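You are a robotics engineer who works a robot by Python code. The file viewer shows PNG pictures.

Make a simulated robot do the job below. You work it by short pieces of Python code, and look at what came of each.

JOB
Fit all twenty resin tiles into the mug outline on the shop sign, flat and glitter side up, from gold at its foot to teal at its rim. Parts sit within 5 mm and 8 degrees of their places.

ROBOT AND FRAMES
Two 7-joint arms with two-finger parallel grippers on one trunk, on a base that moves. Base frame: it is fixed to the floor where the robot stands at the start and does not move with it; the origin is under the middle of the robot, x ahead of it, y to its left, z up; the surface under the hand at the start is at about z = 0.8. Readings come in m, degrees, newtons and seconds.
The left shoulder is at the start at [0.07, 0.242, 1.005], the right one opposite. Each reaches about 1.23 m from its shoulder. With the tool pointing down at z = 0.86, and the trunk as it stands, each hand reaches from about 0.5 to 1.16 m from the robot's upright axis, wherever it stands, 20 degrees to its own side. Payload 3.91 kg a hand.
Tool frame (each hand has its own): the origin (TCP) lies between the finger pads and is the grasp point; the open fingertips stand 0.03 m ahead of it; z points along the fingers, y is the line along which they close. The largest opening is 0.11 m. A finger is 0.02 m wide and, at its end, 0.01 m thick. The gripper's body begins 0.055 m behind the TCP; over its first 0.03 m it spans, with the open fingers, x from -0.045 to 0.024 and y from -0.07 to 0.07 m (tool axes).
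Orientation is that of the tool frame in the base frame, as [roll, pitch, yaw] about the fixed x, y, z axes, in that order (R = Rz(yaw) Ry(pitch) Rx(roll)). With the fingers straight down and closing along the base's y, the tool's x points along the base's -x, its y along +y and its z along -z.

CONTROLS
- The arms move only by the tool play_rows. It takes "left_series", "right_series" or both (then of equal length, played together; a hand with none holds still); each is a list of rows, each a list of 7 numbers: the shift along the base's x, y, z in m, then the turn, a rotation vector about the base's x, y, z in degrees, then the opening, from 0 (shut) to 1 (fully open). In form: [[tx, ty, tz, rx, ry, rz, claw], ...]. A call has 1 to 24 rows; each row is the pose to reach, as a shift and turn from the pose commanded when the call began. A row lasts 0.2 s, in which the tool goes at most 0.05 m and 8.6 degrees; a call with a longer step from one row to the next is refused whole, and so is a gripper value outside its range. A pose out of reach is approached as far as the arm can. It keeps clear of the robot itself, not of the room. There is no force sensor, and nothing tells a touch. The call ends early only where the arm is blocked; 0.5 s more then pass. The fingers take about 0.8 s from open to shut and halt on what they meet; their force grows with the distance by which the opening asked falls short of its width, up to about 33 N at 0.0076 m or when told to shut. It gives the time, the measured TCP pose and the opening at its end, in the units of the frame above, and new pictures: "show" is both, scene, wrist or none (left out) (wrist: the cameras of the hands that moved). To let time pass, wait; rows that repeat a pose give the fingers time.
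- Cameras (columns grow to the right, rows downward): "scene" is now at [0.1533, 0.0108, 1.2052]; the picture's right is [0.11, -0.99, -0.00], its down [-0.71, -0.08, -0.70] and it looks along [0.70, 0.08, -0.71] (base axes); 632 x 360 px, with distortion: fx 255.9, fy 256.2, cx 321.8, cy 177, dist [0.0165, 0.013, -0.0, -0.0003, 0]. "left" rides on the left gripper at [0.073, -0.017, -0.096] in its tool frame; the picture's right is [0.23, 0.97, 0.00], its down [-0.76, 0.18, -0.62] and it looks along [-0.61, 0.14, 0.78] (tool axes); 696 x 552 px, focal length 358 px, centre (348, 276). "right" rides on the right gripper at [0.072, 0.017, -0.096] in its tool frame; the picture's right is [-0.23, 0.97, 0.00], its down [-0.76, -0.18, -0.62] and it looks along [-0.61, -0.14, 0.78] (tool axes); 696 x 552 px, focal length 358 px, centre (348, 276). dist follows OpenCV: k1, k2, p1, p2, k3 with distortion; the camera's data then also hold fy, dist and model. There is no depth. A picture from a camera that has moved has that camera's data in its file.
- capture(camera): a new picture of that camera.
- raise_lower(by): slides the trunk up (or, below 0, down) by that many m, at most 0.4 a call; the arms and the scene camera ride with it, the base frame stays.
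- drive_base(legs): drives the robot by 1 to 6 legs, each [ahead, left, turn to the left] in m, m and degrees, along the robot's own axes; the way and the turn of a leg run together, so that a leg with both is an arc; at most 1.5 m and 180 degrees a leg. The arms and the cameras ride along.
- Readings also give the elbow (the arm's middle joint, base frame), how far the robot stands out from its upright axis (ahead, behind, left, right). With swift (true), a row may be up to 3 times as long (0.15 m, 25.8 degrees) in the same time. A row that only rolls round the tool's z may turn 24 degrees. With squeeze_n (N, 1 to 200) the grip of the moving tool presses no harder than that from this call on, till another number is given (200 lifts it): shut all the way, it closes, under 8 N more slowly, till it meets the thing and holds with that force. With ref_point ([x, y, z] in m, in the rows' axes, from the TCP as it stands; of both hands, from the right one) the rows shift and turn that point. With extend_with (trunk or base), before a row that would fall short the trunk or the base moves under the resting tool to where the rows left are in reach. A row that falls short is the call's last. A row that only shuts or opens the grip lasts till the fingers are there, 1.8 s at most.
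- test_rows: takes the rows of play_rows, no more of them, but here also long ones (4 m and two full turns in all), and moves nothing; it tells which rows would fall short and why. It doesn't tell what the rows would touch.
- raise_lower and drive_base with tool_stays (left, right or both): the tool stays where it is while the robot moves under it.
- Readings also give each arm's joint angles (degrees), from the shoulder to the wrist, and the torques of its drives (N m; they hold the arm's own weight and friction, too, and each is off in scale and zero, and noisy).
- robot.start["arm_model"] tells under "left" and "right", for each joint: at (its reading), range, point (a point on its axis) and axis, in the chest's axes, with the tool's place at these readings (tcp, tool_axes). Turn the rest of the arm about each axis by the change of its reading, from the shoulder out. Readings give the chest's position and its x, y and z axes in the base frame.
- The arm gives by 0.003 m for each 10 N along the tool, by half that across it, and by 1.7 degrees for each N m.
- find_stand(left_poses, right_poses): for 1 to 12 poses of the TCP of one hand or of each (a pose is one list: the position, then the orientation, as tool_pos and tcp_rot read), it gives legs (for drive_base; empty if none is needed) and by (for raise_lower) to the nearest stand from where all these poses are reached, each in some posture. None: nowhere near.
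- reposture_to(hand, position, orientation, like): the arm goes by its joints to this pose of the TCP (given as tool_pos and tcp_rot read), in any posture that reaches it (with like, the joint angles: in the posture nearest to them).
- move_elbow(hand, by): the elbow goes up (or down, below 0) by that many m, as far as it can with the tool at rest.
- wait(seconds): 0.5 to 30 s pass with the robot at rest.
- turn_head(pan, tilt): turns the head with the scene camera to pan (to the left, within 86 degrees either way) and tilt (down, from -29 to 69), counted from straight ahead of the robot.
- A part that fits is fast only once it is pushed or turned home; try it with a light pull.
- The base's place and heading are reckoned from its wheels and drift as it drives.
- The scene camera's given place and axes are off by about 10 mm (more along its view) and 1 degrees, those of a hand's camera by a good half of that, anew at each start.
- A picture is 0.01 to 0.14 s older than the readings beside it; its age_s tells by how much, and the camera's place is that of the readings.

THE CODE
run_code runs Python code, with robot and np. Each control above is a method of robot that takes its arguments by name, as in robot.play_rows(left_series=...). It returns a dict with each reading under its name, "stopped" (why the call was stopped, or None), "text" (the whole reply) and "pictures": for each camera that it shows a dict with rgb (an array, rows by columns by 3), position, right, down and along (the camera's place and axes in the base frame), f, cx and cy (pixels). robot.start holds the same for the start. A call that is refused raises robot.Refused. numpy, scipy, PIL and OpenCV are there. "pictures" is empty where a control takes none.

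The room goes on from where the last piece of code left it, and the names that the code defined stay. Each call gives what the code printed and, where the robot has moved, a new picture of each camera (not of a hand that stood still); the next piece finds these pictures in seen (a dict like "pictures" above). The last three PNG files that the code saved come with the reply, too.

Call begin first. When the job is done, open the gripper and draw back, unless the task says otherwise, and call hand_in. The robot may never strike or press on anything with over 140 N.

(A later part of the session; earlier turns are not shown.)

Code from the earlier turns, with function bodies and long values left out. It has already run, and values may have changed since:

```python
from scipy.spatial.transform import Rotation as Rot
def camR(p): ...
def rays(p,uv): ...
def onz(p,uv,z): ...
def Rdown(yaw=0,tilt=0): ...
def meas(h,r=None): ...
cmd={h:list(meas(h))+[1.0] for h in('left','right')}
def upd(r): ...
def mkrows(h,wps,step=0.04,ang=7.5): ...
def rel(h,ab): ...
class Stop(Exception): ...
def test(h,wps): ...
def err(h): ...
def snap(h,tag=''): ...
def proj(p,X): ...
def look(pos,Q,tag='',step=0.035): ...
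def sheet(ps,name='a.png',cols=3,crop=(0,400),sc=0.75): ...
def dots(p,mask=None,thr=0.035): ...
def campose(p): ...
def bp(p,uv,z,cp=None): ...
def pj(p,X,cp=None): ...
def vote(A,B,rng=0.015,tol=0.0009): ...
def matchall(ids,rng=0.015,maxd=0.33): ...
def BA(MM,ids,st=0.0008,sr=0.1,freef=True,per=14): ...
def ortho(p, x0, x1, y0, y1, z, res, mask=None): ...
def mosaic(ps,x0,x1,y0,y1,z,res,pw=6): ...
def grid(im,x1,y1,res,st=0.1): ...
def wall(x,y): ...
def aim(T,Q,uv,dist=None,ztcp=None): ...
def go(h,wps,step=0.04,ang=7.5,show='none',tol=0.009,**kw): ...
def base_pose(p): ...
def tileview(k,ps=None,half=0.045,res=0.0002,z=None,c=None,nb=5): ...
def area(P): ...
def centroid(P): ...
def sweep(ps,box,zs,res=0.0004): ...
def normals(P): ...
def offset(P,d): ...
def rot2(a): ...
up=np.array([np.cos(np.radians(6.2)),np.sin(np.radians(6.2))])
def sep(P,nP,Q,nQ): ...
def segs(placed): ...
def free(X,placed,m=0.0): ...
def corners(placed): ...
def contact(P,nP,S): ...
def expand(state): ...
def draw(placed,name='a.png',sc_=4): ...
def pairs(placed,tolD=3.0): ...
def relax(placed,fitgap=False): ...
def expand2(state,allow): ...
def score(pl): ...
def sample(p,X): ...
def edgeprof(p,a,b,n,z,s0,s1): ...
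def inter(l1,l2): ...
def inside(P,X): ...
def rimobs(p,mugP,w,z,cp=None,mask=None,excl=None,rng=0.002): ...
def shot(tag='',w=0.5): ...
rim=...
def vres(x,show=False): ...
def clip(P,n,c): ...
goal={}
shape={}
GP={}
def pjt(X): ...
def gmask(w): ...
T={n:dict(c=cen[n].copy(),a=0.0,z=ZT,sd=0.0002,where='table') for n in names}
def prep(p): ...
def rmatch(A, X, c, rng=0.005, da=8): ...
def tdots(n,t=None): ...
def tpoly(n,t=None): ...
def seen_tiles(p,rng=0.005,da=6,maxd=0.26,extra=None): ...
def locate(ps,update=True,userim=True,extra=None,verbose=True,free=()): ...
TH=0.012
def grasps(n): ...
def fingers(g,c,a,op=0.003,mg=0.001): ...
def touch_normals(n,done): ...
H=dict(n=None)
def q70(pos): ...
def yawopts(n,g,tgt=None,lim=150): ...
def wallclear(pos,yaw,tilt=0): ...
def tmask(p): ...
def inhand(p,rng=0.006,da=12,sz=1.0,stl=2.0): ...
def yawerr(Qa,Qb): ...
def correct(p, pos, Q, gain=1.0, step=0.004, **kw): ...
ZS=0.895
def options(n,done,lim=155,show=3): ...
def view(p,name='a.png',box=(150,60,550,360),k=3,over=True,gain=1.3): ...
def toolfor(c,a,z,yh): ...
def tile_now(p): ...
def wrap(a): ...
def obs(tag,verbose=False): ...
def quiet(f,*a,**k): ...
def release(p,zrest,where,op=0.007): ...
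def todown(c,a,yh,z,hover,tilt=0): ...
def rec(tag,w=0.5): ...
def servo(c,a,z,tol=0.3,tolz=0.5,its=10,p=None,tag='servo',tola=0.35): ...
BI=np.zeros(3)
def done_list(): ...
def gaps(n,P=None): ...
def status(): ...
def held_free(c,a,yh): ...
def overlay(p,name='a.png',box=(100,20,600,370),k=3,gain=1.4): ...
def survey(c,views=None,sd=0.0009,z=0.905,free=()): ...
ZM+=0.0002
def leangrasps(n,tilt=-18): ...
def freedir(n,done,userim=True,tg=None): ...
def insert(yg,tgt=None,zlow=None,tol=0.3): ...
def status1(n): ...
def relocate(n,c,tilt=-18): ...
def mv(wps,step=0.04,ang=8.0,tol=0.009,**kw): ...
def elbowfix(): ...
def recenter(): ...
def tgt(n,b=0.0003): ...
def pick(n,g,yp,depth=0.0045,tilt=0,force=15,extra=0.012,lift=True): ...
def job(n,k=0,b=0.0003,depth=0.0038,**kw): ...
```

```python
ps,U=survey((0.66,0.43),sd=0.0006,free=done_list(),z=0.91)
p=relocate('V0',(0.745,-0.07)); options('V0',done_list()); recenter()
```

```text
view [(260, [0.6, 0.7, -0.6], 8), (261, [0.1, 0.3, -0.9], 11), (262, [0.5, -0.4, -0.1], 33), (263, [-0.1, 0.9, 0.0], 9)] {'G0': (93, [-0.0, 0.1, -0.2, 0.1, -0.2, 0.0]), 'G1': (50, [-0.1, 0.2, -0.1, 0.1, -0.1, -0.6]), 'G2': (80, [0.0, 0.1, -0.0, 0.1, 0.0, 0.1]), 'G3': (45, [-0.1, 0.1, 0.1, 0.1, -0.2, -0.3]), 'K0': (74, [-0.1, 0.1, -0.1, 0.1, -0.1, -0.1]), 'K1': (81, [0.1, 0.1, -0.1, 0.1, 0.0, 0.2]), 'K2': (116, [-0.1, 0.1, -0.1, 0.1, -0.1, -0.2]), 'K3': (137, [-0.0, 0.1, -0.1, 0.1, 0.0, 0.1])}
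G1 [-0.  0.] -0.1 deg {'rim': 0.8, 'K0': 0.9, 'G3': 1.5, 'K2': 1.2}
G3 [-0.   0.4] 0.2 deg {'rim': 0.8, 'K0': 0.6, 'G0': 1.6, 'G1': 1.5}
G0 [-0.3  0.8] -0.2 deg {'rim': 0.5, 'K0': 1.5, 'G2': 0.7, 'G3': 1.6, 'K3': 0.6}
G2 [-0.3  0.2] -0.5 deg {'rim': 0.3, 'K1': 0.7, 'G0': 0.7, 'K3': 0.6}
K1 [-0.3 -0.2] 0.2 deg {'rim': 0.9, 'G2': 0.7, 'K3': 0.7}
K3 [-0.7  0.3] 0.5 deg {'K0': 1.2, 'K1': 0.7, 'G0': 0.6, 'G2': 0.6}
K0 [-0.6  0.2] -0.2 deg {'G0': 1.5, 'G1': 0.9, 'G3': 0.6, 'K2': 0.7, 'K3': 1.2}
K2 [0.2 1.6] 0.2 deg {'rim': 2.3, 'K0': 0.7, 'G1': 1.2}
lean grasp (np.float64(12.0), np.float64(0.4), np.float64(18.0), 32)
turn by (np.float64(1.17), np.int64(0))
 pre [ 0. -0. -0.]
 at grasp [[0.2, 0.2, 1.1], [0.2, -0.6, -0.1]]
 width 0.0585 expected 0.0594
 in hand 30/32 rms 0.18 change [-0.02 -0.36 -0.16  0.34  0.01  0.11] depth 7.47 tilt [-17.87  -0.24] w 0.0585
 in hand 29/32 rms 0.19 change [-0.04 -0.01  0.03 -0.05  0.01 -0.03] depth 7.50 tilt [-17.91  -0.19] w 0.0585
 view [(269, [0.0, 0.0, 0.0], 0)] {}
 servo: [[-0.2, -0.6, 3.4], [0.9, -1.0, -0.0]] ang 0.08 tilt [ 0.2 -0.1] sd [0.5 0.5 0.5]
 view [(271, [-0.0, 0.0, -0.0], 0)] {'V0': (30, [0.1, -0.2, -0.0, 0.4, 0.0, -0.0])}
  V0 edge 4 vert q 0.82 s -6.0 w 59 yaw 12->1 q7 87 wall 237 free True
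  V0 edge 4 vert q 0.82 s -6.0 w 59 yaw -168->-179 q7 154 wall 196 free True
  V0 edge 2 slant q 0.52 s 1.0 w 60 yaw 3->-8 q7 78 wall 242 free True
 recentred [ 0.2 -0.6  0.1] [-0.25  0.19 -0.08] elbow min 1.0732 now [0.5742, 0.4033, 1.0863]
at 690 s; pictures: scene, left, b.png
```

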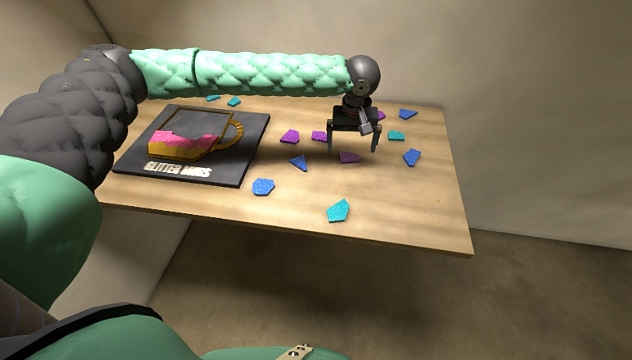

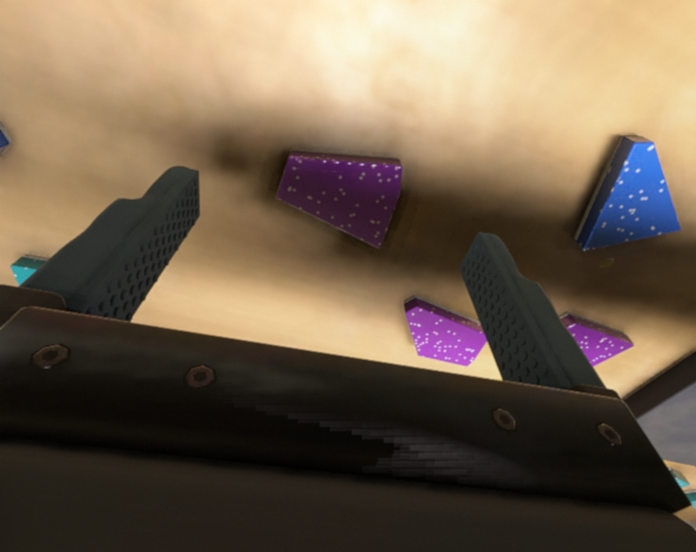

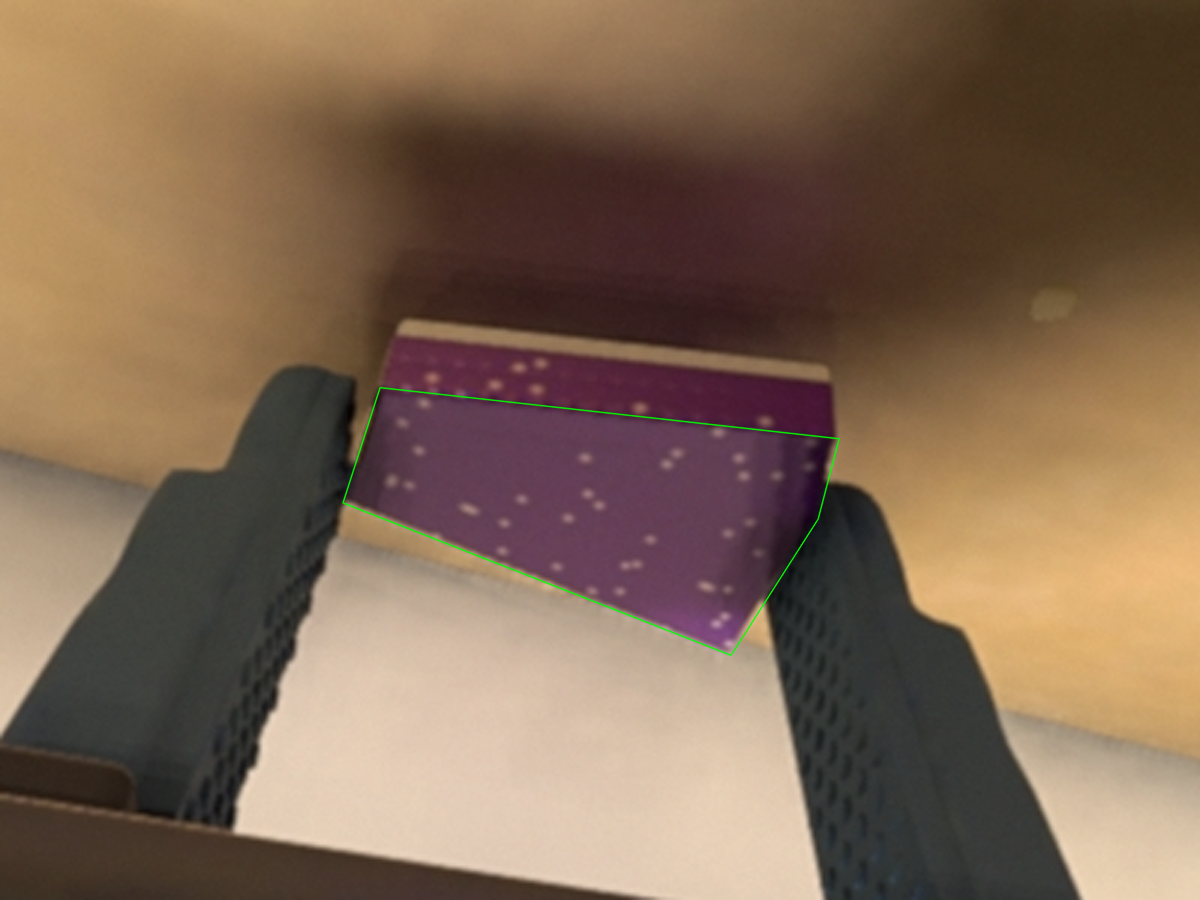

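```python
def tgt(n,b=0.0003,rb=0.0003):
    c0=goal[n][0]-up*b; a=goal[n][1]; P0=shape[n]@rot2(a).T; nP=normals(P0); Rp=offset(rim['P'],0.00018)
    Qs=[(tpoly(m),normals(tpoly(m))) for m in done_list() if np.linalg.norm(T[m]['c']-c0)<0.09]; best=(-9,)
    for dx in np.arange(-0.001,0.00101,0.0001):
        for dy in np.arange(-0.001,0.00101,0.0001):
            c=c0+[dx,dy]; P=P0+c; gp=min([sep(P,nP,Q,nQ) for Q,nQ in Qs]+[inside(Rp,P).min()-rb,0.0006]); sc_=gp-0.45*np.hypot(dx,dy)
            if sc_>best[0]: best=(sc_,c,gp)
    print(' target shift',((best[1]-goal[n][0])*1000).round(1),gaps(n,P0+best[1])); return best[1],a
def job(n,k=0,b=0.0003,depth=0.0038,**kw):
    o=options(n,done_list(),show=1)[k]; assert o[5]>0.012
    pick(n,o[1],o[2],depth=depth); p=insert(o[3],tgt(n,b,0 if o[6] else 0.0003),**kw); overlay(p,gain=1.15,k=2); recenter(); return p
p=job('V0')
```

```text
V0 edge 4 vert q 0.82 s -6.0 w 59 yaw 12->1 q7 87 wall 237 free True
 pre [-0.1  0.3  0. ]
 at grasp [[0.7, 0.3, 0.3]]
 width 0.0585 expected 0.0593
 in hand 29/32 rms 0.13 change [-0.57  0.23 -0.05 -0.13 -0.    0.04] depth 3.69 tilt [-0.07  0.1 ] w 0.0585
 target shift [-0.3 -0. ] {'rim': 0.8, 'K1': 1.3}
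V0: fingers free True, low 0.8, dir [ 0.67 -0.74] off 2.4 gap 2.4
 in hand 29/32 rms 0.12 change [ 0.02  0.   -0.   -0.01 -0.01  0.03] depth 3.70 tilt [-0.09  0.08] w 0.0585
 view [(276, [0.5, -0.5, -0.4], 22)] {'K1': (21, [-0.1, 0.0, 0.1])}
 hover: [[-0.4, 1.5, 1.2], [0.9, 0.4, 0.3], [-0.2, 0.7, -0.2], [-0.3, 0.8, 0.1], [-0.1, -0.2, 0.9]] ang 0.28 tilt [ 0.2 -0.3] sd [0.19 0.12 0.26]
 gaps at hover {'rim': 2.8, 'K1': 2.5}
 low: [[1.2, -2.7, 1.0], [0.3, 0.4, 0.0], [-0.5, -0.7, 0.1], [-0.4, -0.6, 0.5], [0.6, -0.6, 0.1], [-0.4, -0.6, 0.3], [-0.6, 0.4, -0.5], [-0.5, -0.6, -0.0], [-0.0, 0.0, 0.2]] ang 0.03 tilt [ 0.1 -0.1] sd [0.19 0.11 0.22]
 gaps at release {'rim': 0.8, 'K1': 1.4}
 view [(290, [0.2, -0.7, -0.3], 18)] {'K1': (21, [0.1, 0.4, -0.1]), 'V0': (31, [0.0, 0.4, -0.1, 0.3, 0.0, -0.2])}
V0 [-0.1  0.5] 0.0 deg {'rim': 0.4, 'K1': 1.4}
K1 [-0.3  0.3] 0.2 deg {'rim': 0.4, 'V0': 1.4, 'G2': 1.0, 'K3': 1.2}
 recentred [-0.4  0.2  0.1] [ 0.09 -0.08  0.08] elbow min 1.0697 now [0.2265, 0.6288, 1.1598]
at 724 s; pictures: scene, left, a.png
```

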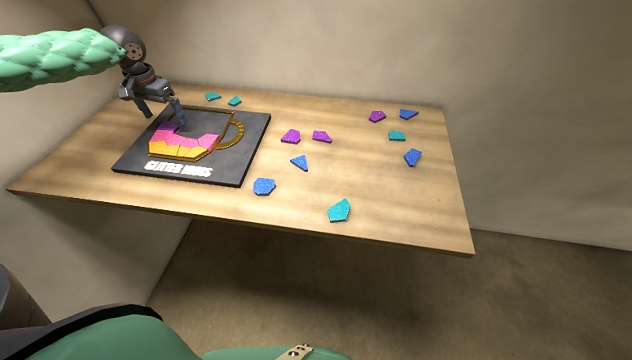

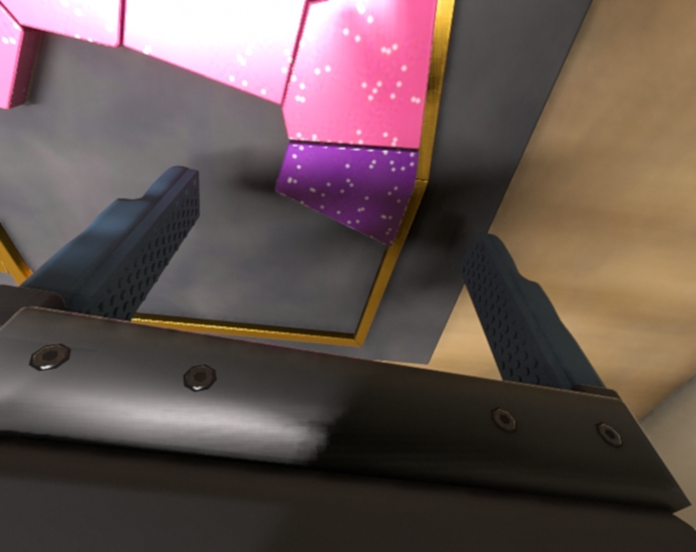

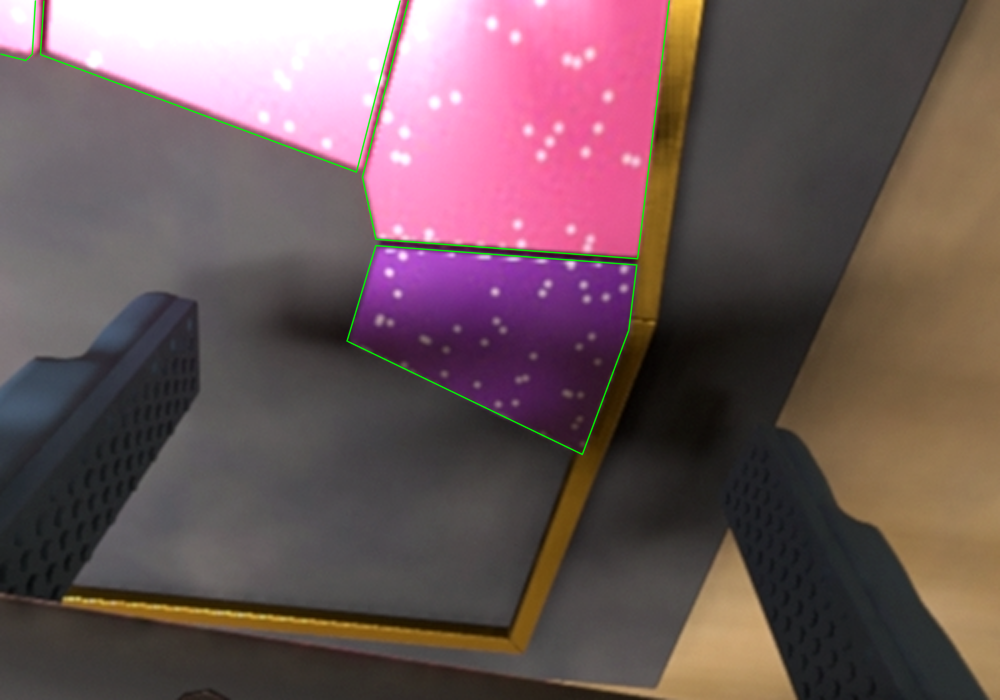

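```python
p=job('V2')
p=relocate('V1',(0.745,-0.07)); options('V1',done_list()); recenter()
```

```text
V2 edge 7 vert q 1.00 s 0.0 w 53 yaw -14->85 q7 116 wall 173 free False
 pre [ 0.  -0.1  0.5]
 at grasp [[0.2, 0.2, 0.2]]
 width 0.0525 expected 0.053
 in hand 51/51 rms 0.16 change [-0.42  0.4   0.48  0.09  0.47  0.05] depth 4.25 tilt [-0.2   0.03] w 0.0525
 target shift [-0.3 -0. ] {'K0': 1.3, 'V0': 1.8, 'K1': 1.6, 'K3': 1.4}
V2: fingers free False, low 5.5, dir [ 0.91 -0.41] off 2.8 gap 2.4
 in hand 51/51 rms 0.16 change [-0.01  0.   -0.    0.08 -0.03  0.03] depth 4.28 tilt [-0.24  0.05] w 0.0525
 view [(295, [0.6, 0.2, 0.0], 14)] {'G0': (25, [0.0, 0.0, -0.1]), 'G2': (20, [0.0, 0.0, -0.0]), 'G3': (15, [-0.1, -0.0, -0.1]), 'K0': (12, [-0.1, 0.1, 0.1]), 'K3': (23, [-0.0, 0.0, -0.0]), 'V0': (27, [0.0, -0.3, -0.0])}
 hover: [[0.1, 0.7, 0.9], [-0.5, 0.4, -0.8], [-0.2, -0.7, -0.4], [-0.3, -0.7, 0.1], [-0.3, -0.7, 0.1], [0.4, 0.4, 0.5]] ang -0.06 tilt [0.2 0.5] sd [0.1  0.12 0.09]
 gaps at hover {'K0': 2.9, 'V0': 1.7, 'K1': 3.1}
 low: [[3.7, -0.9, 1.6], [0.7, -0.5, 1.2], [0.4, 0.4, -0.1], [0.3, 0.4, 0.3], [-0.8, 0.6, 0.2], [0.2, 0.6, 0.7], [0.4, -0.5, -0.5], [0.0, 0.4, -0.2]] ang -0.02 tilt [ 0.  -0.1] sd [0.09 0.12 0.09]
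 gaps at release {'K0': 1.7, 'V0': 1.0, 'K1': 1.2, 'K3': 1.6}
 view [(309, [-0.6, 0.6, -0.8], 19)] {'G0': (25, [0.0, 0.0, -0.0]), 'G1': (7, [-0.0, -0.1, 0.0]), 'G3': (15, [0.1, 0.0, 0.0]), 'K1': (21, [0.1, 0.0, 0.3]), 'K3': (35, [0.0, 0.2, 0.0]), 'V0': (31, [0.1, 0.1, 0.1]), 'V2': (51, [0.1, -0.1, 0.1, 0.1, -0.1, -0.1])}
V2 [-0.2  0.3] 0.1 deg {'K0': 1.8, 'V0': 1.1, 'K1': 1.3, 'K3': 1.7}
K0 [-0.7  0.1] -0.2 deg {'G0': 1.4, 'V2': 1.8, 'G1': 0.8, 'G3': 0.5, 'K2': 0.7, 'K3': 1.5}
V0 [-0.2  0.1] 0.0 deg {'rim': 0.7, 'K1': 1.2, 'V2': 1.1}
K1 [-0.4  0.1] 0.6 deg {'rim': 0.3, 'V0': 1.2, 'V2': 1.3, 'G2': 0.7, 'K3': 0.9}
K3 [-0.8  0.5] 0.5 deg {'K0': 1.5, 'K1': 0.9, 'G0': 0.6, 'V2': 1.7, 'G2': 0.4}
 recentred [ 0.4  0.  -0.1] [-0.09 -0.03  0.01] elbow min 1.0711 now [0.2326, 0.6238, 1.1511]
lean grasp (np.float64(41.0), np.float64(0.2), np.float64(18.0), 37)
turn by (np.float64(1.0), np.int64(0))
 pre [ 0.1  0.1 -0.1]
 at grasp [[0.3, 0.4, 0.5]]
 width 0.0617 expected 0.0629
 in hand 28/30 rms 0.13 change [ 0.07  0.7  -0.15  0.23  0.28  0.43] depth 5.60 tilt [-17.71  -0.26] w 0.0617
 in hand 28/30 rms 0.10 change [-0.03 -0.03  0.02 -0.03  0.    0.02] depth 5.57 tilt [-17.76  -0.14] w 0.0617
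 view [(314, [0.0, 0.0, 0.0], 0)] {}
 servo: [[-0.8, 0.0, 5.4], [-1.2, 0.7, -0.5]] ang 0.18 tilt [ 0.2 -0. ] sd [0.5 0.5 0.5]
 view [(316, [-0.0, -0.0, 0.0], 0)] {'V1': (27, [0.3, 0.4, -0.5, -0.5, -0.1, -0.2])}
  V1 edge 4 vert q 1.00 s 0.0 w 63 yaw -140->91 q7 126 wall 217 free False
  V1 edge 4 vert q 1.00 s 0.0 w 63 yaw 40->-89 q7 116 wall 225 free False
  V1 edge 3 vert q 0.94 s 2.0 w 47 yaw -40->-169 q7 134 wall 214 free False
 recentred [-0.1 -0.   0.5] [-0.17  0.06 -0.09] elbow min 1.0928 now [0.5828, 0.4049, 1.1488]
at 787 s; pictures: scene, left, a.png, b.png
```

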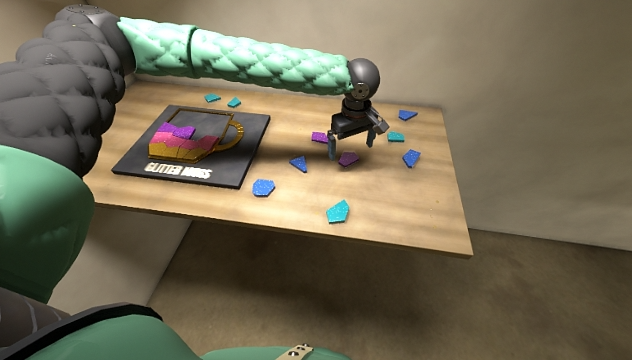

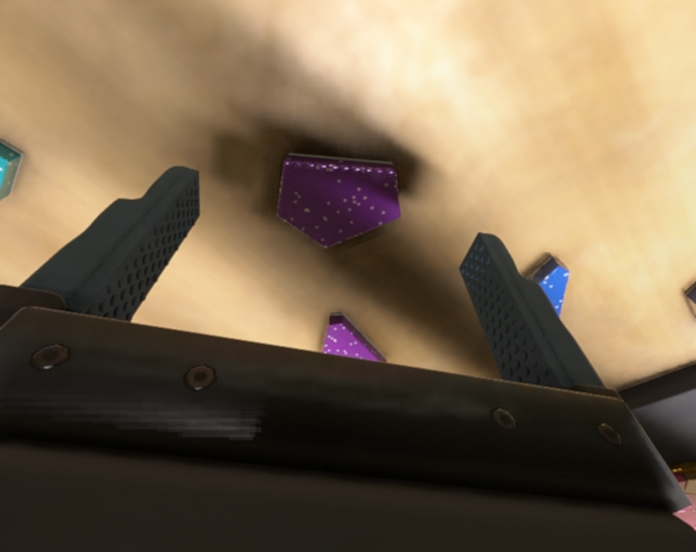

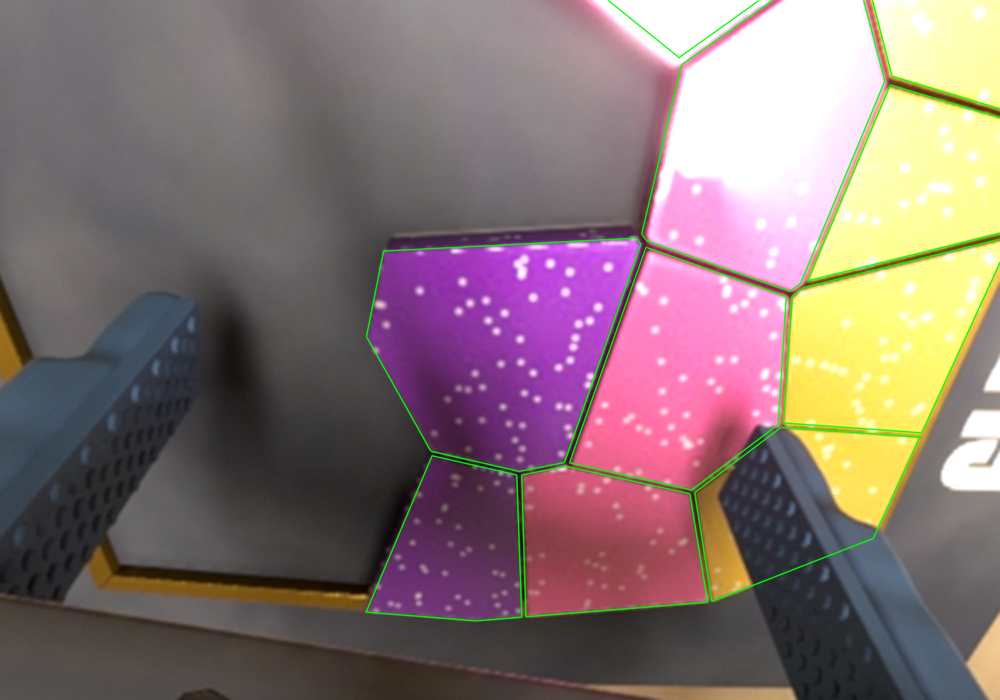

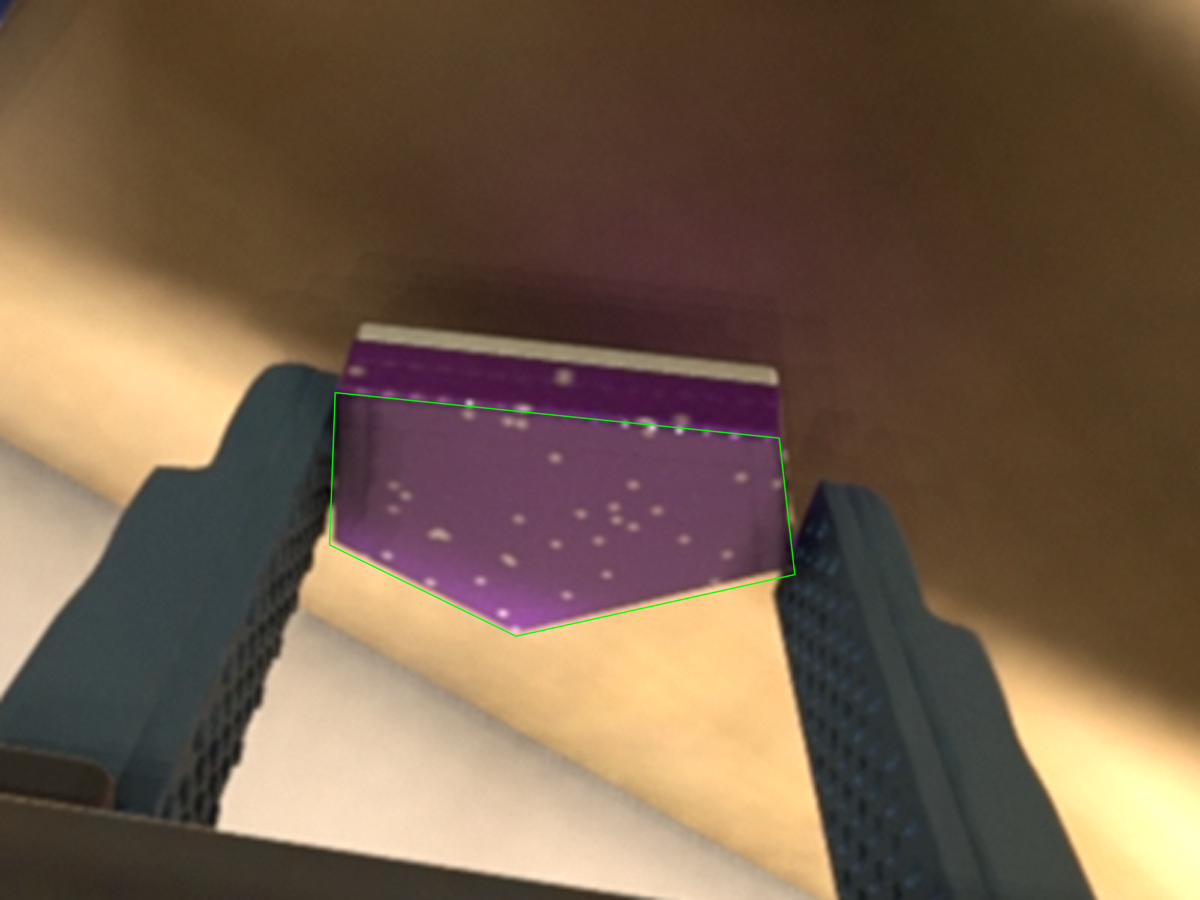

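```python
p=job('V1')
```

```text
V1 edge 4 vert q 1.00 s 0.0 w 63 yaw -140->91 q7 126 wall 217 free False
 pre [ 0.4 -0.5  0.1]
 at grasp [[-1.3, -1.0, -0.5]]
 width 0.0614 expected 0.0627
 in hand 28/30 rms 0.21 change [-0.48 -0.09 -0.42  0.44 -0.04  0.04] depth 4.01 tilt [-0.29  0.07] w 0.0614
 target shift [0.1 1. ] {'K0': 2.0, 'V2': 0.6, 'K2': 0.6, 'K3': 3.7}
V1: fingers free False, low 5.3, dir [ 0.99 -0.1 ] off 4.0 gap 1.8
 in hand 28/30 rms 0.15 change [-0.01  0.    0.05 -0.41  0.23 -0.04] depth 4.11 tilt [-0.08 -0.03] w 0.0614
 view [(321, [-0.3, -0.7, -0.3], 24)] {'G0': (15, [-0.0, -0.1, -0.1]), 'G1': (30, [0.0, -0.1, -0.0]), 'G3': (14, [0.0, -0.0, 0.0]), 'K0': (16, [0.1, 0.0, 0.1]), 'K1': (9, [-0.0, -0.0, -0.0]), 'K2': (25, [-0.0, -0.0, 0.1]), 'K3': (8, [0.0, 0.0, -0.4]), 'V0': (8, [-0.0, 0.0, -0.1]), 'V2': (38, [-0.1, -0.0, -0.0])}
 hover: [[1.1, 1.1, 2.8], [-0.1, 0.3, 0.4]] ang -0.30 tilt [ 0.1 -0.5] sd [0.1  0.11 0.08]
 gaps at hover {'V2': 1.3, 'K2': 2.1}
 low: [[4.3, -1.4, 1.3], [0.8, -0.4, 0.3], [-0.6, 0.1, -0.0], [-0.5, -0.1, -0.6], [-0.5, -0.1, -0.6], [-0.7, 0.5, -0.2], [0.5, -0.5, 0.6], [0.2, 0.3, -0.0]] ang -0.25 tilt [0.1 0.4] sd [0.09 0.1  0.08]
 gaps at release {'K0': 2.2, 'V2': 0.7, 'K2': 1.3, 'K3': 3.8}
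 view [(331, [0.7, 0.3, 0.1], 23)] {'G1': (30, [-0.1, -0.0, 0.3]), 'G2': (22, [0.0, -0.0, 0.0]), 'G3': (12, [-0.0, 0.0, 0.1]), 'K0': (21, [0.0, -0.0, -0.1]), 'K1': (13, [-0.1, -0.1, 0.0]), 'K2': (19, [0.1, 0.1, 0.1]), 'K3': (33, [-0.1, 0.1, 0.0]), 'V0': (12, [-0.0, -0.1, 0.0]), 'V1': (28, [-0.1, -0.3, -0.3, -0.1, 0.1, 0.2]), 'V2': (50, [-0.0, 0.1, -0.0])}
V1 [0.3 1. ] -0.5 deg {'K0': 2.0, 'V2': 1.0, 'K2': 0.8, 'K3': 3.9}
K0 [-0.6 -0. ] -0.3 deg {'V1': 2.0, 'G0': 1.4, 'V2': 1.9, 'G1': 0.9, 'G3': 0.6, 'K2': 0.6, 'K3': 1.3}
V2 [-0.4  0.8] -0.1 deg {'K0': 1.9, 'V0': 0.6, 'K1': 0.6, 'V1': 1.0, 'K3': 1.3}
K2 [0.1 1.4] 0.2 deg {'rim': 2.1, 'K0': 0.6, 'V1': 0.8, 'G1': 1.2}
K3 [-0.8  0.3] 0.5 deg {'K0': 1.3, 'K1': 0.9, 'V1': 3.9, 'G0': 0.5, 'V2': 1.3, 'G2': 0.6}
 recentred [ 0.2 -0.3  0.2] [ 0.21 -0.12  0.06] elbow min 1.1471 now [0.2558, 0.6236, 1.1613]
at 824 s; pictures: scene, left, a.png
```

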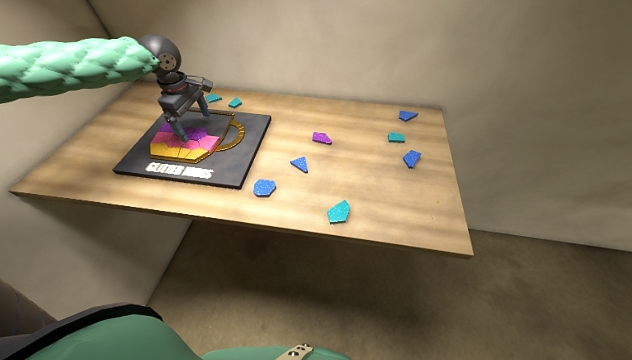

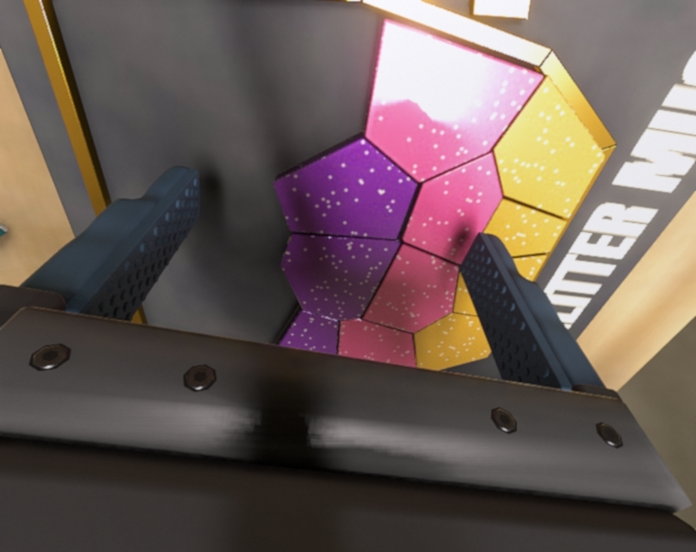

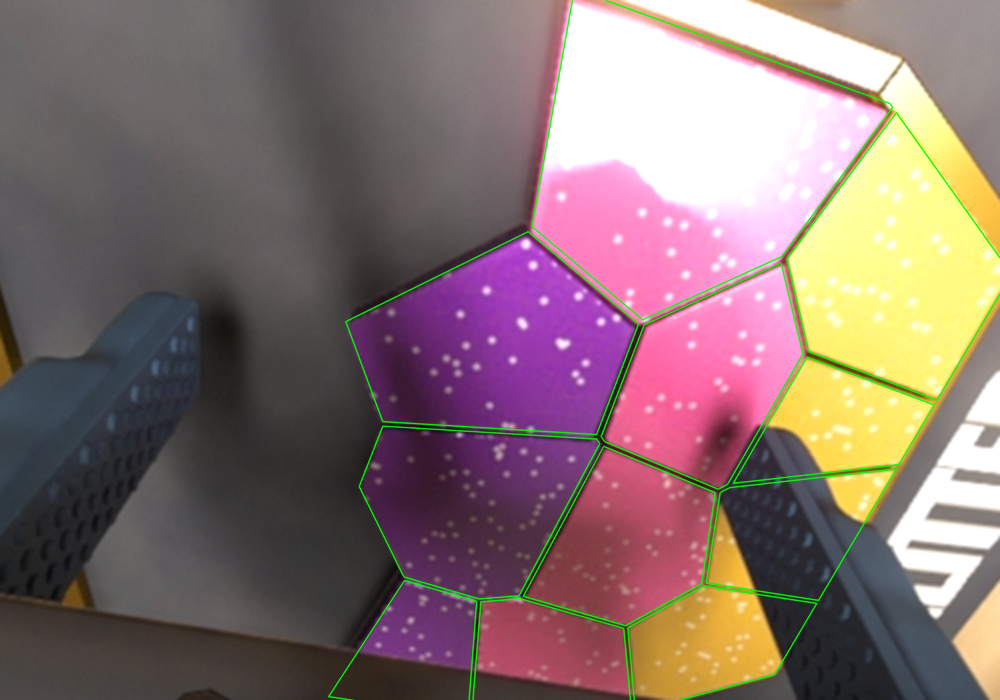

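```python
p=job('V3',b=0.0005)
```

```text
V3 edge 4 vert q 0.91 s 1.0 w 51 yaw -138->40 q7 79 wall 141 free False
 pre [ 0.1 -0.   0.1]
 at grasp [[-1.1, 0.0, -0.9], [-0.6, 1.3, 0.0], [-0.7, -0.2, -0.3]]
 width 0.0501 expected 0.0506
 in hand 36/40 rms 0.20 change [ 0.2   0.64 -0.59 -0.25 -0.12 -0.48] depth 3.87 tilt [ 0.34 -0.43] w 0.0501
 target shift [-0.3  0.1] {'rim': 1.0, 'V1': 1.3, 'K2': 0.6}
V3: fingers free False, low 5.0, dir [0.87 0.5 ] off 4.0 gap 2.0
 in hand 36/40 rms 0.21 change [ 0.    0.    0.03  0.03  0.06 -0.01] depth 3.87 tilt [ 0.32 -0.45] w 0.0501
 view [(338, [0.4, -0.1, -0.2], 7)] {'G0': (16, [-0.1, 0.0, 0.0]), 'G1': (17, [-0.1, 0.1, 0.2]), 'G2': (12, [0.0, -0.0, -0.1]), 'G3': (13, [-0.0, 0.0, -0.1]), 'K0': (21, [-0.0, 0.0, 0.0]), 'K1': (24, [0.0, -0.1, -0.0]), 'K2': (36, [0.0, -0.0, -0.0]), 'K3': (35, [-0.0, 0.0, 0.0]), 'V0': (15, [0.0, -0.1, 0.1]), 'V1': (13, [0.0, 0.0, -0.1]), 'V2': (37, [0.0, 0.0, 0.0])}
 hover: [[-0.7, 0.1, 1.5], [0.4, -0.5, -0.4], [-0.8, -0.2, 0.3], [-0.3, 0.2, -0.8]] ang 0.04 tilt [ 0.2 -0.1] sd [0.1  0.1  0.14]
 gaps at hover {'rim': 2.6, 'V1': 1.5}
 low: [[3.5, 3.0, 1.5], [0.2, -0.2, 0.1]] ang 0.12 tilt [ 0.1 -0.1] sd [0.09 0.12 0.14]
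 gaps at release {'rim': 0.8, 'V1': 1.7, 'K2': 0.8}
 view [(344, [-0.5, 0.0, -0.5], 20)] {'G0': (26, [0.1, -0.0, 0.1]), 'G1': (20, [0.0, 0.0, 0.0]), 'G2': (21, [0.1, -0.1, 0.1]), 'G3': (15, [0.0, 0.0, -0.0]), 'K0': (21, [0.0, -0.0, -0.0]), 'K1': (12, [-0.0, 0.0, -0.1]), 'K2': (38, [-0.2, -0.1, -0.0]), 'K3': (32, [0.1, -0.1, -0.0]), 'V1': (26, [0.5, -0.4, 1.1]), 'V3': (38, [0.6, 0.7, 2.3, 0.2, -0.0, -0.1])}
V3 [0.6 0.8] 2.5 deg {'rim': 0.8, 'V1': 0.1, 'K2': 1.4}
V1 [0.7 0.8] 0.7 deg {'K0': 2.3, 'V2': 1.3, 'V3': 0.1, 'K2': 0.9}
K2 [0.  1.3] 0.1 deg {'rim': 1.9, 'K0': 0.6, 'V1': 0.9, 'V3': 1.4, 'G1': 1.0}
 recentred [-0.8  0.2 -0.1] [ 0.09 -0.04  0.04] elbow min 1.0998 now [0.2935, 0.6108, 1.1498]
at 861 s; pictures: scene, left, a.png
```

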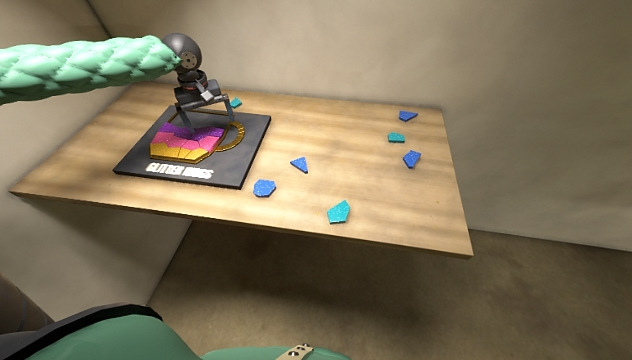

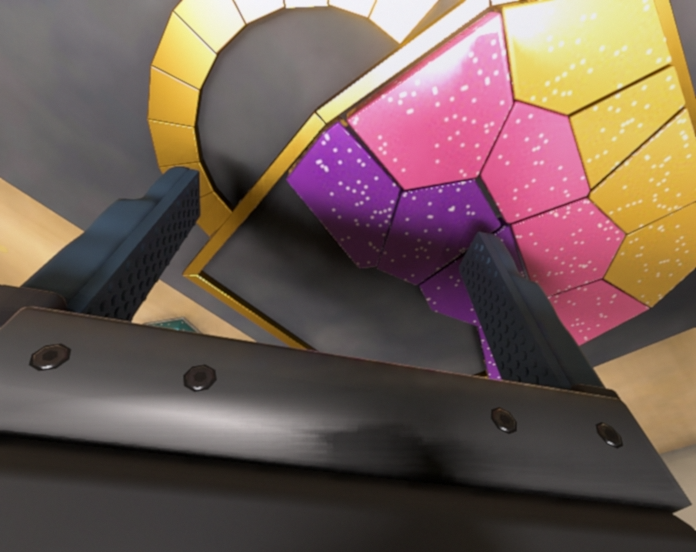

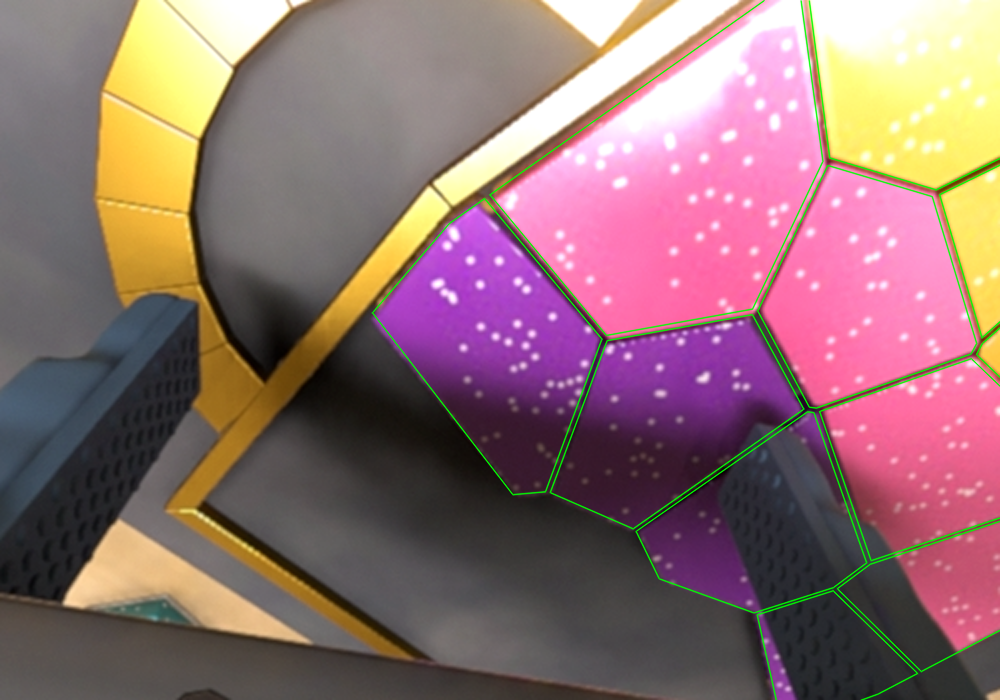

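```python
ps,U=survey((0.70,0.42),sd=0.0006,free=done_list(),z=0.915)
def nudge(n,i,depth,w=0.0,s_=0.0,zt=0.0025,start=0.003,stp=0.0007):
    # push tile n on its edge i with the fingers' camera-side face, until that edge is 'depth' beyond its nominal line
    P=GP[n]; nr=normals(P)[i]; e=P[(i+1)%len(P)]-P[i]; m=(P[i]+P[(i+1)%len(P)])/2+e/np.linalg.norm(e)*s_
    y=np.degrees(np.arctan2(nr[1],nr[0])); y=min((y+360*k for k in(-1,0,1)),key=lambda v:abs(v+25)); Q=Rdown(y)
    cur=max((tpoly(n)[[i,(i+1)%len(P)]]-m)@nr); d0=max(cur,0)+start
    at=lambda d,z:np.r_[m+nr*(0.010+d),z+0.03]
    Fp=(at(d0,0)+Q.apply([(a,b,0) for a,b in((-.011,-.011-w/2),(.011,-.011-w/2),(.011,.011+w/2),(-.011,.011+w/2))]))[:,:2]; Fp=Fp if area(Fp)>0 else Fp[::-1]
    cl=min(sep(Fp,normals(Fp),tpoly(k),normals(tpoly(k))) for k in done_list()); rc=inside(rim['P'],Fp).min(); print(f'nudge {n}: yaw {y:.0f} clear tiles {cl*1000:.1f} rim {rc*1000:.1f}'); assert cl>0.0008
    z=ZM-TH+(zt if rc>0.002 else 0.0068); c=cmd['left'][0]
    mv([dict(p=np.r_[c[:2],max(c[2],0.88)],step=0.01),dict(p=at(d0,0.85),yaw=y,tilt=0,g=w/0.11,n=5),dict(p=at(d0,ZM+0.003),step=0.008,n=3)],squeeze_n=8)
    p=shot('n'); locate(p,verbose=False); b=p['T'][0]-cmd['left'][0]; b=np.clip(b*0.5,-0.001,0.001)
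    mv([dict(p=at(d0,z)-b,step=0.003)]); d=cur+0.0008
    while True:
        mv([dict(p=at(d,z)-b,step=0.001,n=2)])
        for k in done_list():
            if np.linalg.norm(T[k]['c']-T[n]['c'])<0.075: T[k]['sd']=0.0008 if k==n else 0.0004
        p=shot('n'); locate(p,verbose=False); face=((p['T'][0]+p['T'][1].apply([0.01,0,0.03]))[:2]-m)@nr; ed=(tpoly(n)[[i,(i+1)%len(P)]]-m)@nr
        print(f'  cmd {d*1000:.1f} face {face*1000:.1f} edge',(ed*1000).round(1))
        if ed.mean()<-depth+0.0002 or d<-depth-0.0008 or face-d>0.0011: break
        d-=stp
    mv([dict(p=at(d+0.004,z)-b,step=0.002),dict(p=at(d+0.004,0.85),step=0.006)]); p=shot('n'); locate(p,verbose=False); status1(n); return p
def edge_to(n,m):
    P=GP[n]; mid=(P+np.roll(P,-1,0))/2+normals(P)*0.003; return int(np.argmax(inside(GP[m],mid)))
p=nudge('V3',edge_to('V3','B2'),0.0008,w=0.015); overlay(p,gain=1.15,k=2)
```

```text
view [(345, [0.3, 0.5, 0.5], 23), (346, [1.0, 0.1, -0.8], 34), (347, [0.2, 0.2, 0.0], 48), (348, [-0.2, 0.4, -0.8], 18)] {'G0': (58, [-0.0, 0.1, 0.0, 0.1, -0.4, -0.4]), 'G1': (56, [-0.1, 0.0, -0.2, 0.1, -0.2, -0.3]), 'G2': (61, [-0.0, 0.1, -0.0, 0.0, -0.0, -0.0]), 'G3': (40, [-0.0, 0.1, 0.0, 0.1, -0.5, -0.1]), 'K0': (67, [-0.0, 0.1, 0.0, 0.1, 0.0, -0.2]), 'K1': (62, [-0.0, 0.1, -0.0, 0.0, -0.0, -0.1]), 'K2': (104, [-0.1, 0.1, -0.1, 0.2, -0.0, -0.4]), 'K3': (128, [-0.0, 0.0, 0.0, 0.0, 0.0, -0.1]), 'V0': (79, [-0.1, 0.1, -0.1, -0.1, -0.2, -0.2]), 'V1': (106, [-0.1, 0.1, 0.1, 0.1, -0.1, -0.1]), 'V2': (201, [-0.1, 0.1, -0.2, -0.0, -0.1, -0.1]), 'V3': (136, [-0.1, 0.1, 0.0, 0.1, 0.1, -0.1])}
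G1 [-0.2 -0.2] 0.1 deg {'rim': 0.5, 'K0': 1.0, 'G3': 1.8, 'K2': 1.1}
G3 [-0.1  0.3] 0.2 deg {'rim': 0.8, 'K0': 0.6, 'G0': 1.7, 'G1': 1.8}
G0 [-0.4  0.7] -0.2 deg {'rim': 0.5, 'K0': 1.5, 'G2': 0.7, 'G3': 1.7, 'K3': 0.6}
G2 [-0.4  0.1] -0.5 deg {'rim': 0.3, 'K1': 0.6, 'G0': 0.7, 'K3': 0.5}
K1 [-0.5  0. ] 0.5 deg {'rim': 0.5, 'V0': 1.3, 'V2': 0.3, 'G2': 0.6, 'K3': 0.9}
K3 [-0.8  0.4] 0.5 deg {'K0': 1.4, 'K1': 0.9, 'G0': 0.6, 'V2': 1.1, 'G2': 0.5}
K0 [-0.6  0. ] -0.2 deg {'V1': 2.2, 'G0': 1.5, 'V2': 2.0, 'G1': 1.0, 'G3': 0.6, 'K2': 0.5, 'K3': 1.4}
K2 [-0.1  1.4] 0.1 deg {'rim': 2.0, 'K0': 0.5, 'V1': 0.8, 'V3': 1.3, 'G1': 1.1}
V0 [-0.2  0.1] 0.0 deg {'rim': 0.7, 'K1': 1.3, 'V2': 0.3}
V2 [-0.5  1. ] -0.3 deg {'K0': 2.0, 'V0': 0.3, 'K1': 0.3, 'V1': 1.2, 'K3': 1.1}
V1 [0.6 0.8] 0.8 deg {'K0': 2.2, 'V2': 1.2, 'V3': 0.1, 'K2': 0.8}
V3 [0.5 0.9] 2.5 deg {'rim': 0.9, 'V1': 0.1, 'K2': 1.3}
nudge V3: yaw -3 clear tiles 2.4 rim 4.7
  cmd 2.3 face 1.5 edge [ 1.3 -1.2]
  cmd 1.6 face 1.1 edge [ 1.2 -1.3]
  cmd 0.9 face 1.0 edge [ 1.3 -1.2]
  cmd 0.2 face 1.1 edge [ 1.4 -1.1]
  cmd -0.5 face -0.2 edge [-0.2 -1.4]
V3 [-0.5  1. ] 1.3 deg {'rim': 1.4, 'V1': 0.1, 'K2': 0.6}
V1 [0.5 0.7] 0.9 deg {'K0': 2.1, 'V2': 1.1, 'V3': 0.1, 'K2': 0.6, 'K3': 3.9}
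K2 [-0.1  1.4] 0.1 deg {'rim': 2.0, 'K0': 0.5, 'V1': 0.6, 'V3': 0.6, 'G1': 1.1}
at 893 s; pictures: scene, left, a.png
```

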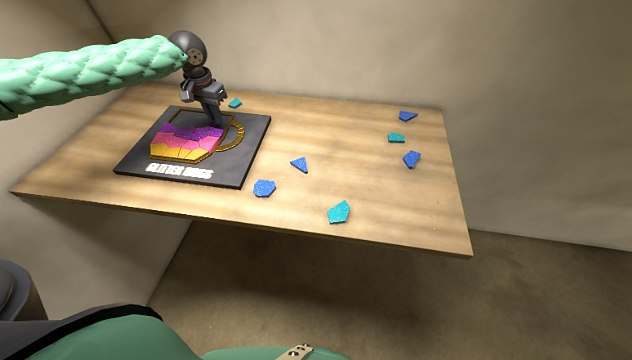

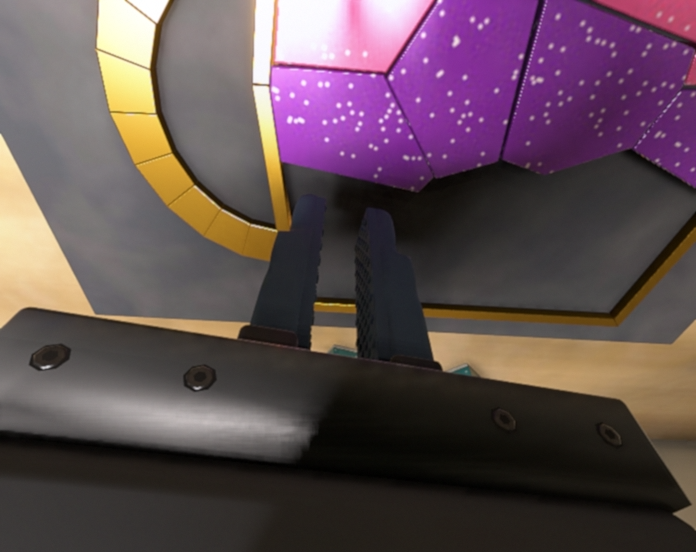

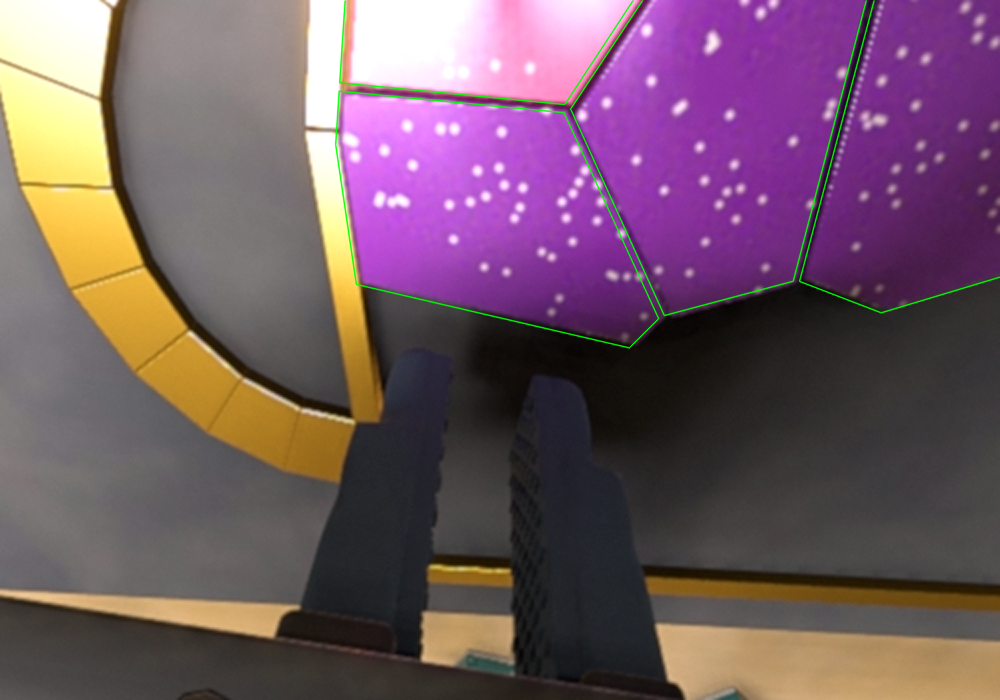

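```python
p=nudge('V1',edge_to('V1','B3'),0.0006,w=0.0,s_=-0.003)
p=nudge('V0',edge_to('V0','B0'),0.0009,w=0.015); overlay(p,gain=1.15,k=2); status(); recenter()
```

```text
nudge V1: yaw 27 clear tiles 1.8 rim 57.9
  cmd 1.8 face 2.3 edge [1.  0.6]
  cmd 1.1 face 2.2 edge [1.  0.6]
  cmd 0.4 face 1.0 edge [0.7 0.3]
  cmd -0.3 face 0.6 edge [ 0.3 -0. ]
  cmd -1.0 face -0.2 edge [-0.6 -0.8]
V1 [-1.   0.5] 0.3 deg {'K0': 0.7, 'V2': 1.5, 'V3': 0.4, 'K2': 0.1, 'K3': 3.4}
K0 [-0.6  0. ] -0.2 deg {'V1': 0.7, 'G0': 1.5, 'V2': 1.8, 'G1': 1.0, 'G3': 0.6, 'K2': 0.5, 'K3': 1.4}
V2 [-0.9  1. ] -0.2 deg {'K0': 1.8, 'V0': 0.4, 'K1': 0.5, 'V1': 1.5, 'K3': 1.2}
V3 [-0.9  0.9] 1.3 deg {'rim': 1.3, 'V1': 0.4, 'K2': 0.2}
K2 [-0.1  1.4] 0.1 deg {'rim': 2.0, 'K0': 0.5, 'V1': 0.1, 'V3': 0.2, 'G1': 1.1}
K3 [-1.2  0.5] 0.4 deg {'K0': 1.4, 'K1': 0.9, 'V1': 3.4, 'G0': 0.2, 'V2': 1.2, 'G2': 0.1}
nudge V0: yaw -14 clear tiles 2.5 rim 13.0
  cmd 0.3 face 0.5 edge [-0.5 -0.5]
  cmd -0.4 face -0.6 edge [-1.3 -1.8]
V0 [-1.5  0.1] 0.4 deg {'rim': 0.4, 'K1': 0.4, 'V2': 0.4}
K1 [-0.8  0.1] 0.1 deg {'rim': 0.5, 'V0': 0.4, 'V2': 0.7, 'G2': 0.5, 'K3': 0.8}
V2 [-0.7  0.7] -0.1 deg {'K0': 1.7, 'V0': 0.4, 'K1': 0.7, 'V1': 1.3, 'K3': 1.5}
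G1 [-0.2 -0.2] 0.1 deg {'rim': 0.5, 'K0': 1.0, 'G3': 1.8, 'K2': 1.1}
G3 [-0.1  0.3] 0.2 deg {'rim': 0.8, 'K0': 0.6, 'G0': 1.7, 'G1': 1.8}
G0 [-0.4  0.7] -0.2 deg {'rim': 0.5, 'K0': 1.5, 'G2': 0.7, 'G3': 1.7, 'K3': 0.2}
G2 [-0.4  0.1] -0.5 deg {'rim': 0.3, 'K1': 0.5, 'G0': 0.7, 'K3': 0.1}
K1 [-0.8  0.1] 0.1 deg {'rim': 0.5, 'V0': 0.4, 'V2': 0.7, 'G2': 0.5, 'K3': 0.8}
K3 [-1.2  0.5] 0.4 deg {'K0': 1.4, 'K1': 0.8, 'V1': 3.5, 'G0': 0.2, 'V2': 1.5, 'G2': 0.1}
K0 [-0.6  0. ] -0.2 deg {'V1': 0.7, 'G0': 1.5, 'V2': 1.7, 'G1': 1.0, 'G3': 0.6, 'K2': 0.5, 'K3': 1.4}
K2 [-0.1  1.4] 0.1 deg {'rim': 2.0, 'K0': 0.5, 'V1': -0.0, 'V3': 0.2, 'G1': 1.1}
V0 [-1.5  0.1] 0.4 deg {'rim': 0.4, 'K1': 0.4, 'V2': 0.4}
V2 [-0.7  0.7] -0.1 deg {'K0': 1.7, 'V0': 0.4, 'K1': 0.7, 'V1': 1.3, 'K3': 1.5}
V1 [-1.1  0.5] 0.2 deg {'K0': 0.7, 'V2': 1.3, 'V3': 0.4, 'K2': -0.0, 'K3': 3.5}
V3 [-0.9  0.8] 1.4 deg {'rim': 1.2, 'V1': 0.4, 'K2': 0.2}
 recentred [ 0.1 -0.3 -0.6] [-0.01  0.05 -0.08] elbow min 1.1052 now [0.2448, 0.6224, 1.1445]
at 914 s; pictures: scene, left, a.png
```

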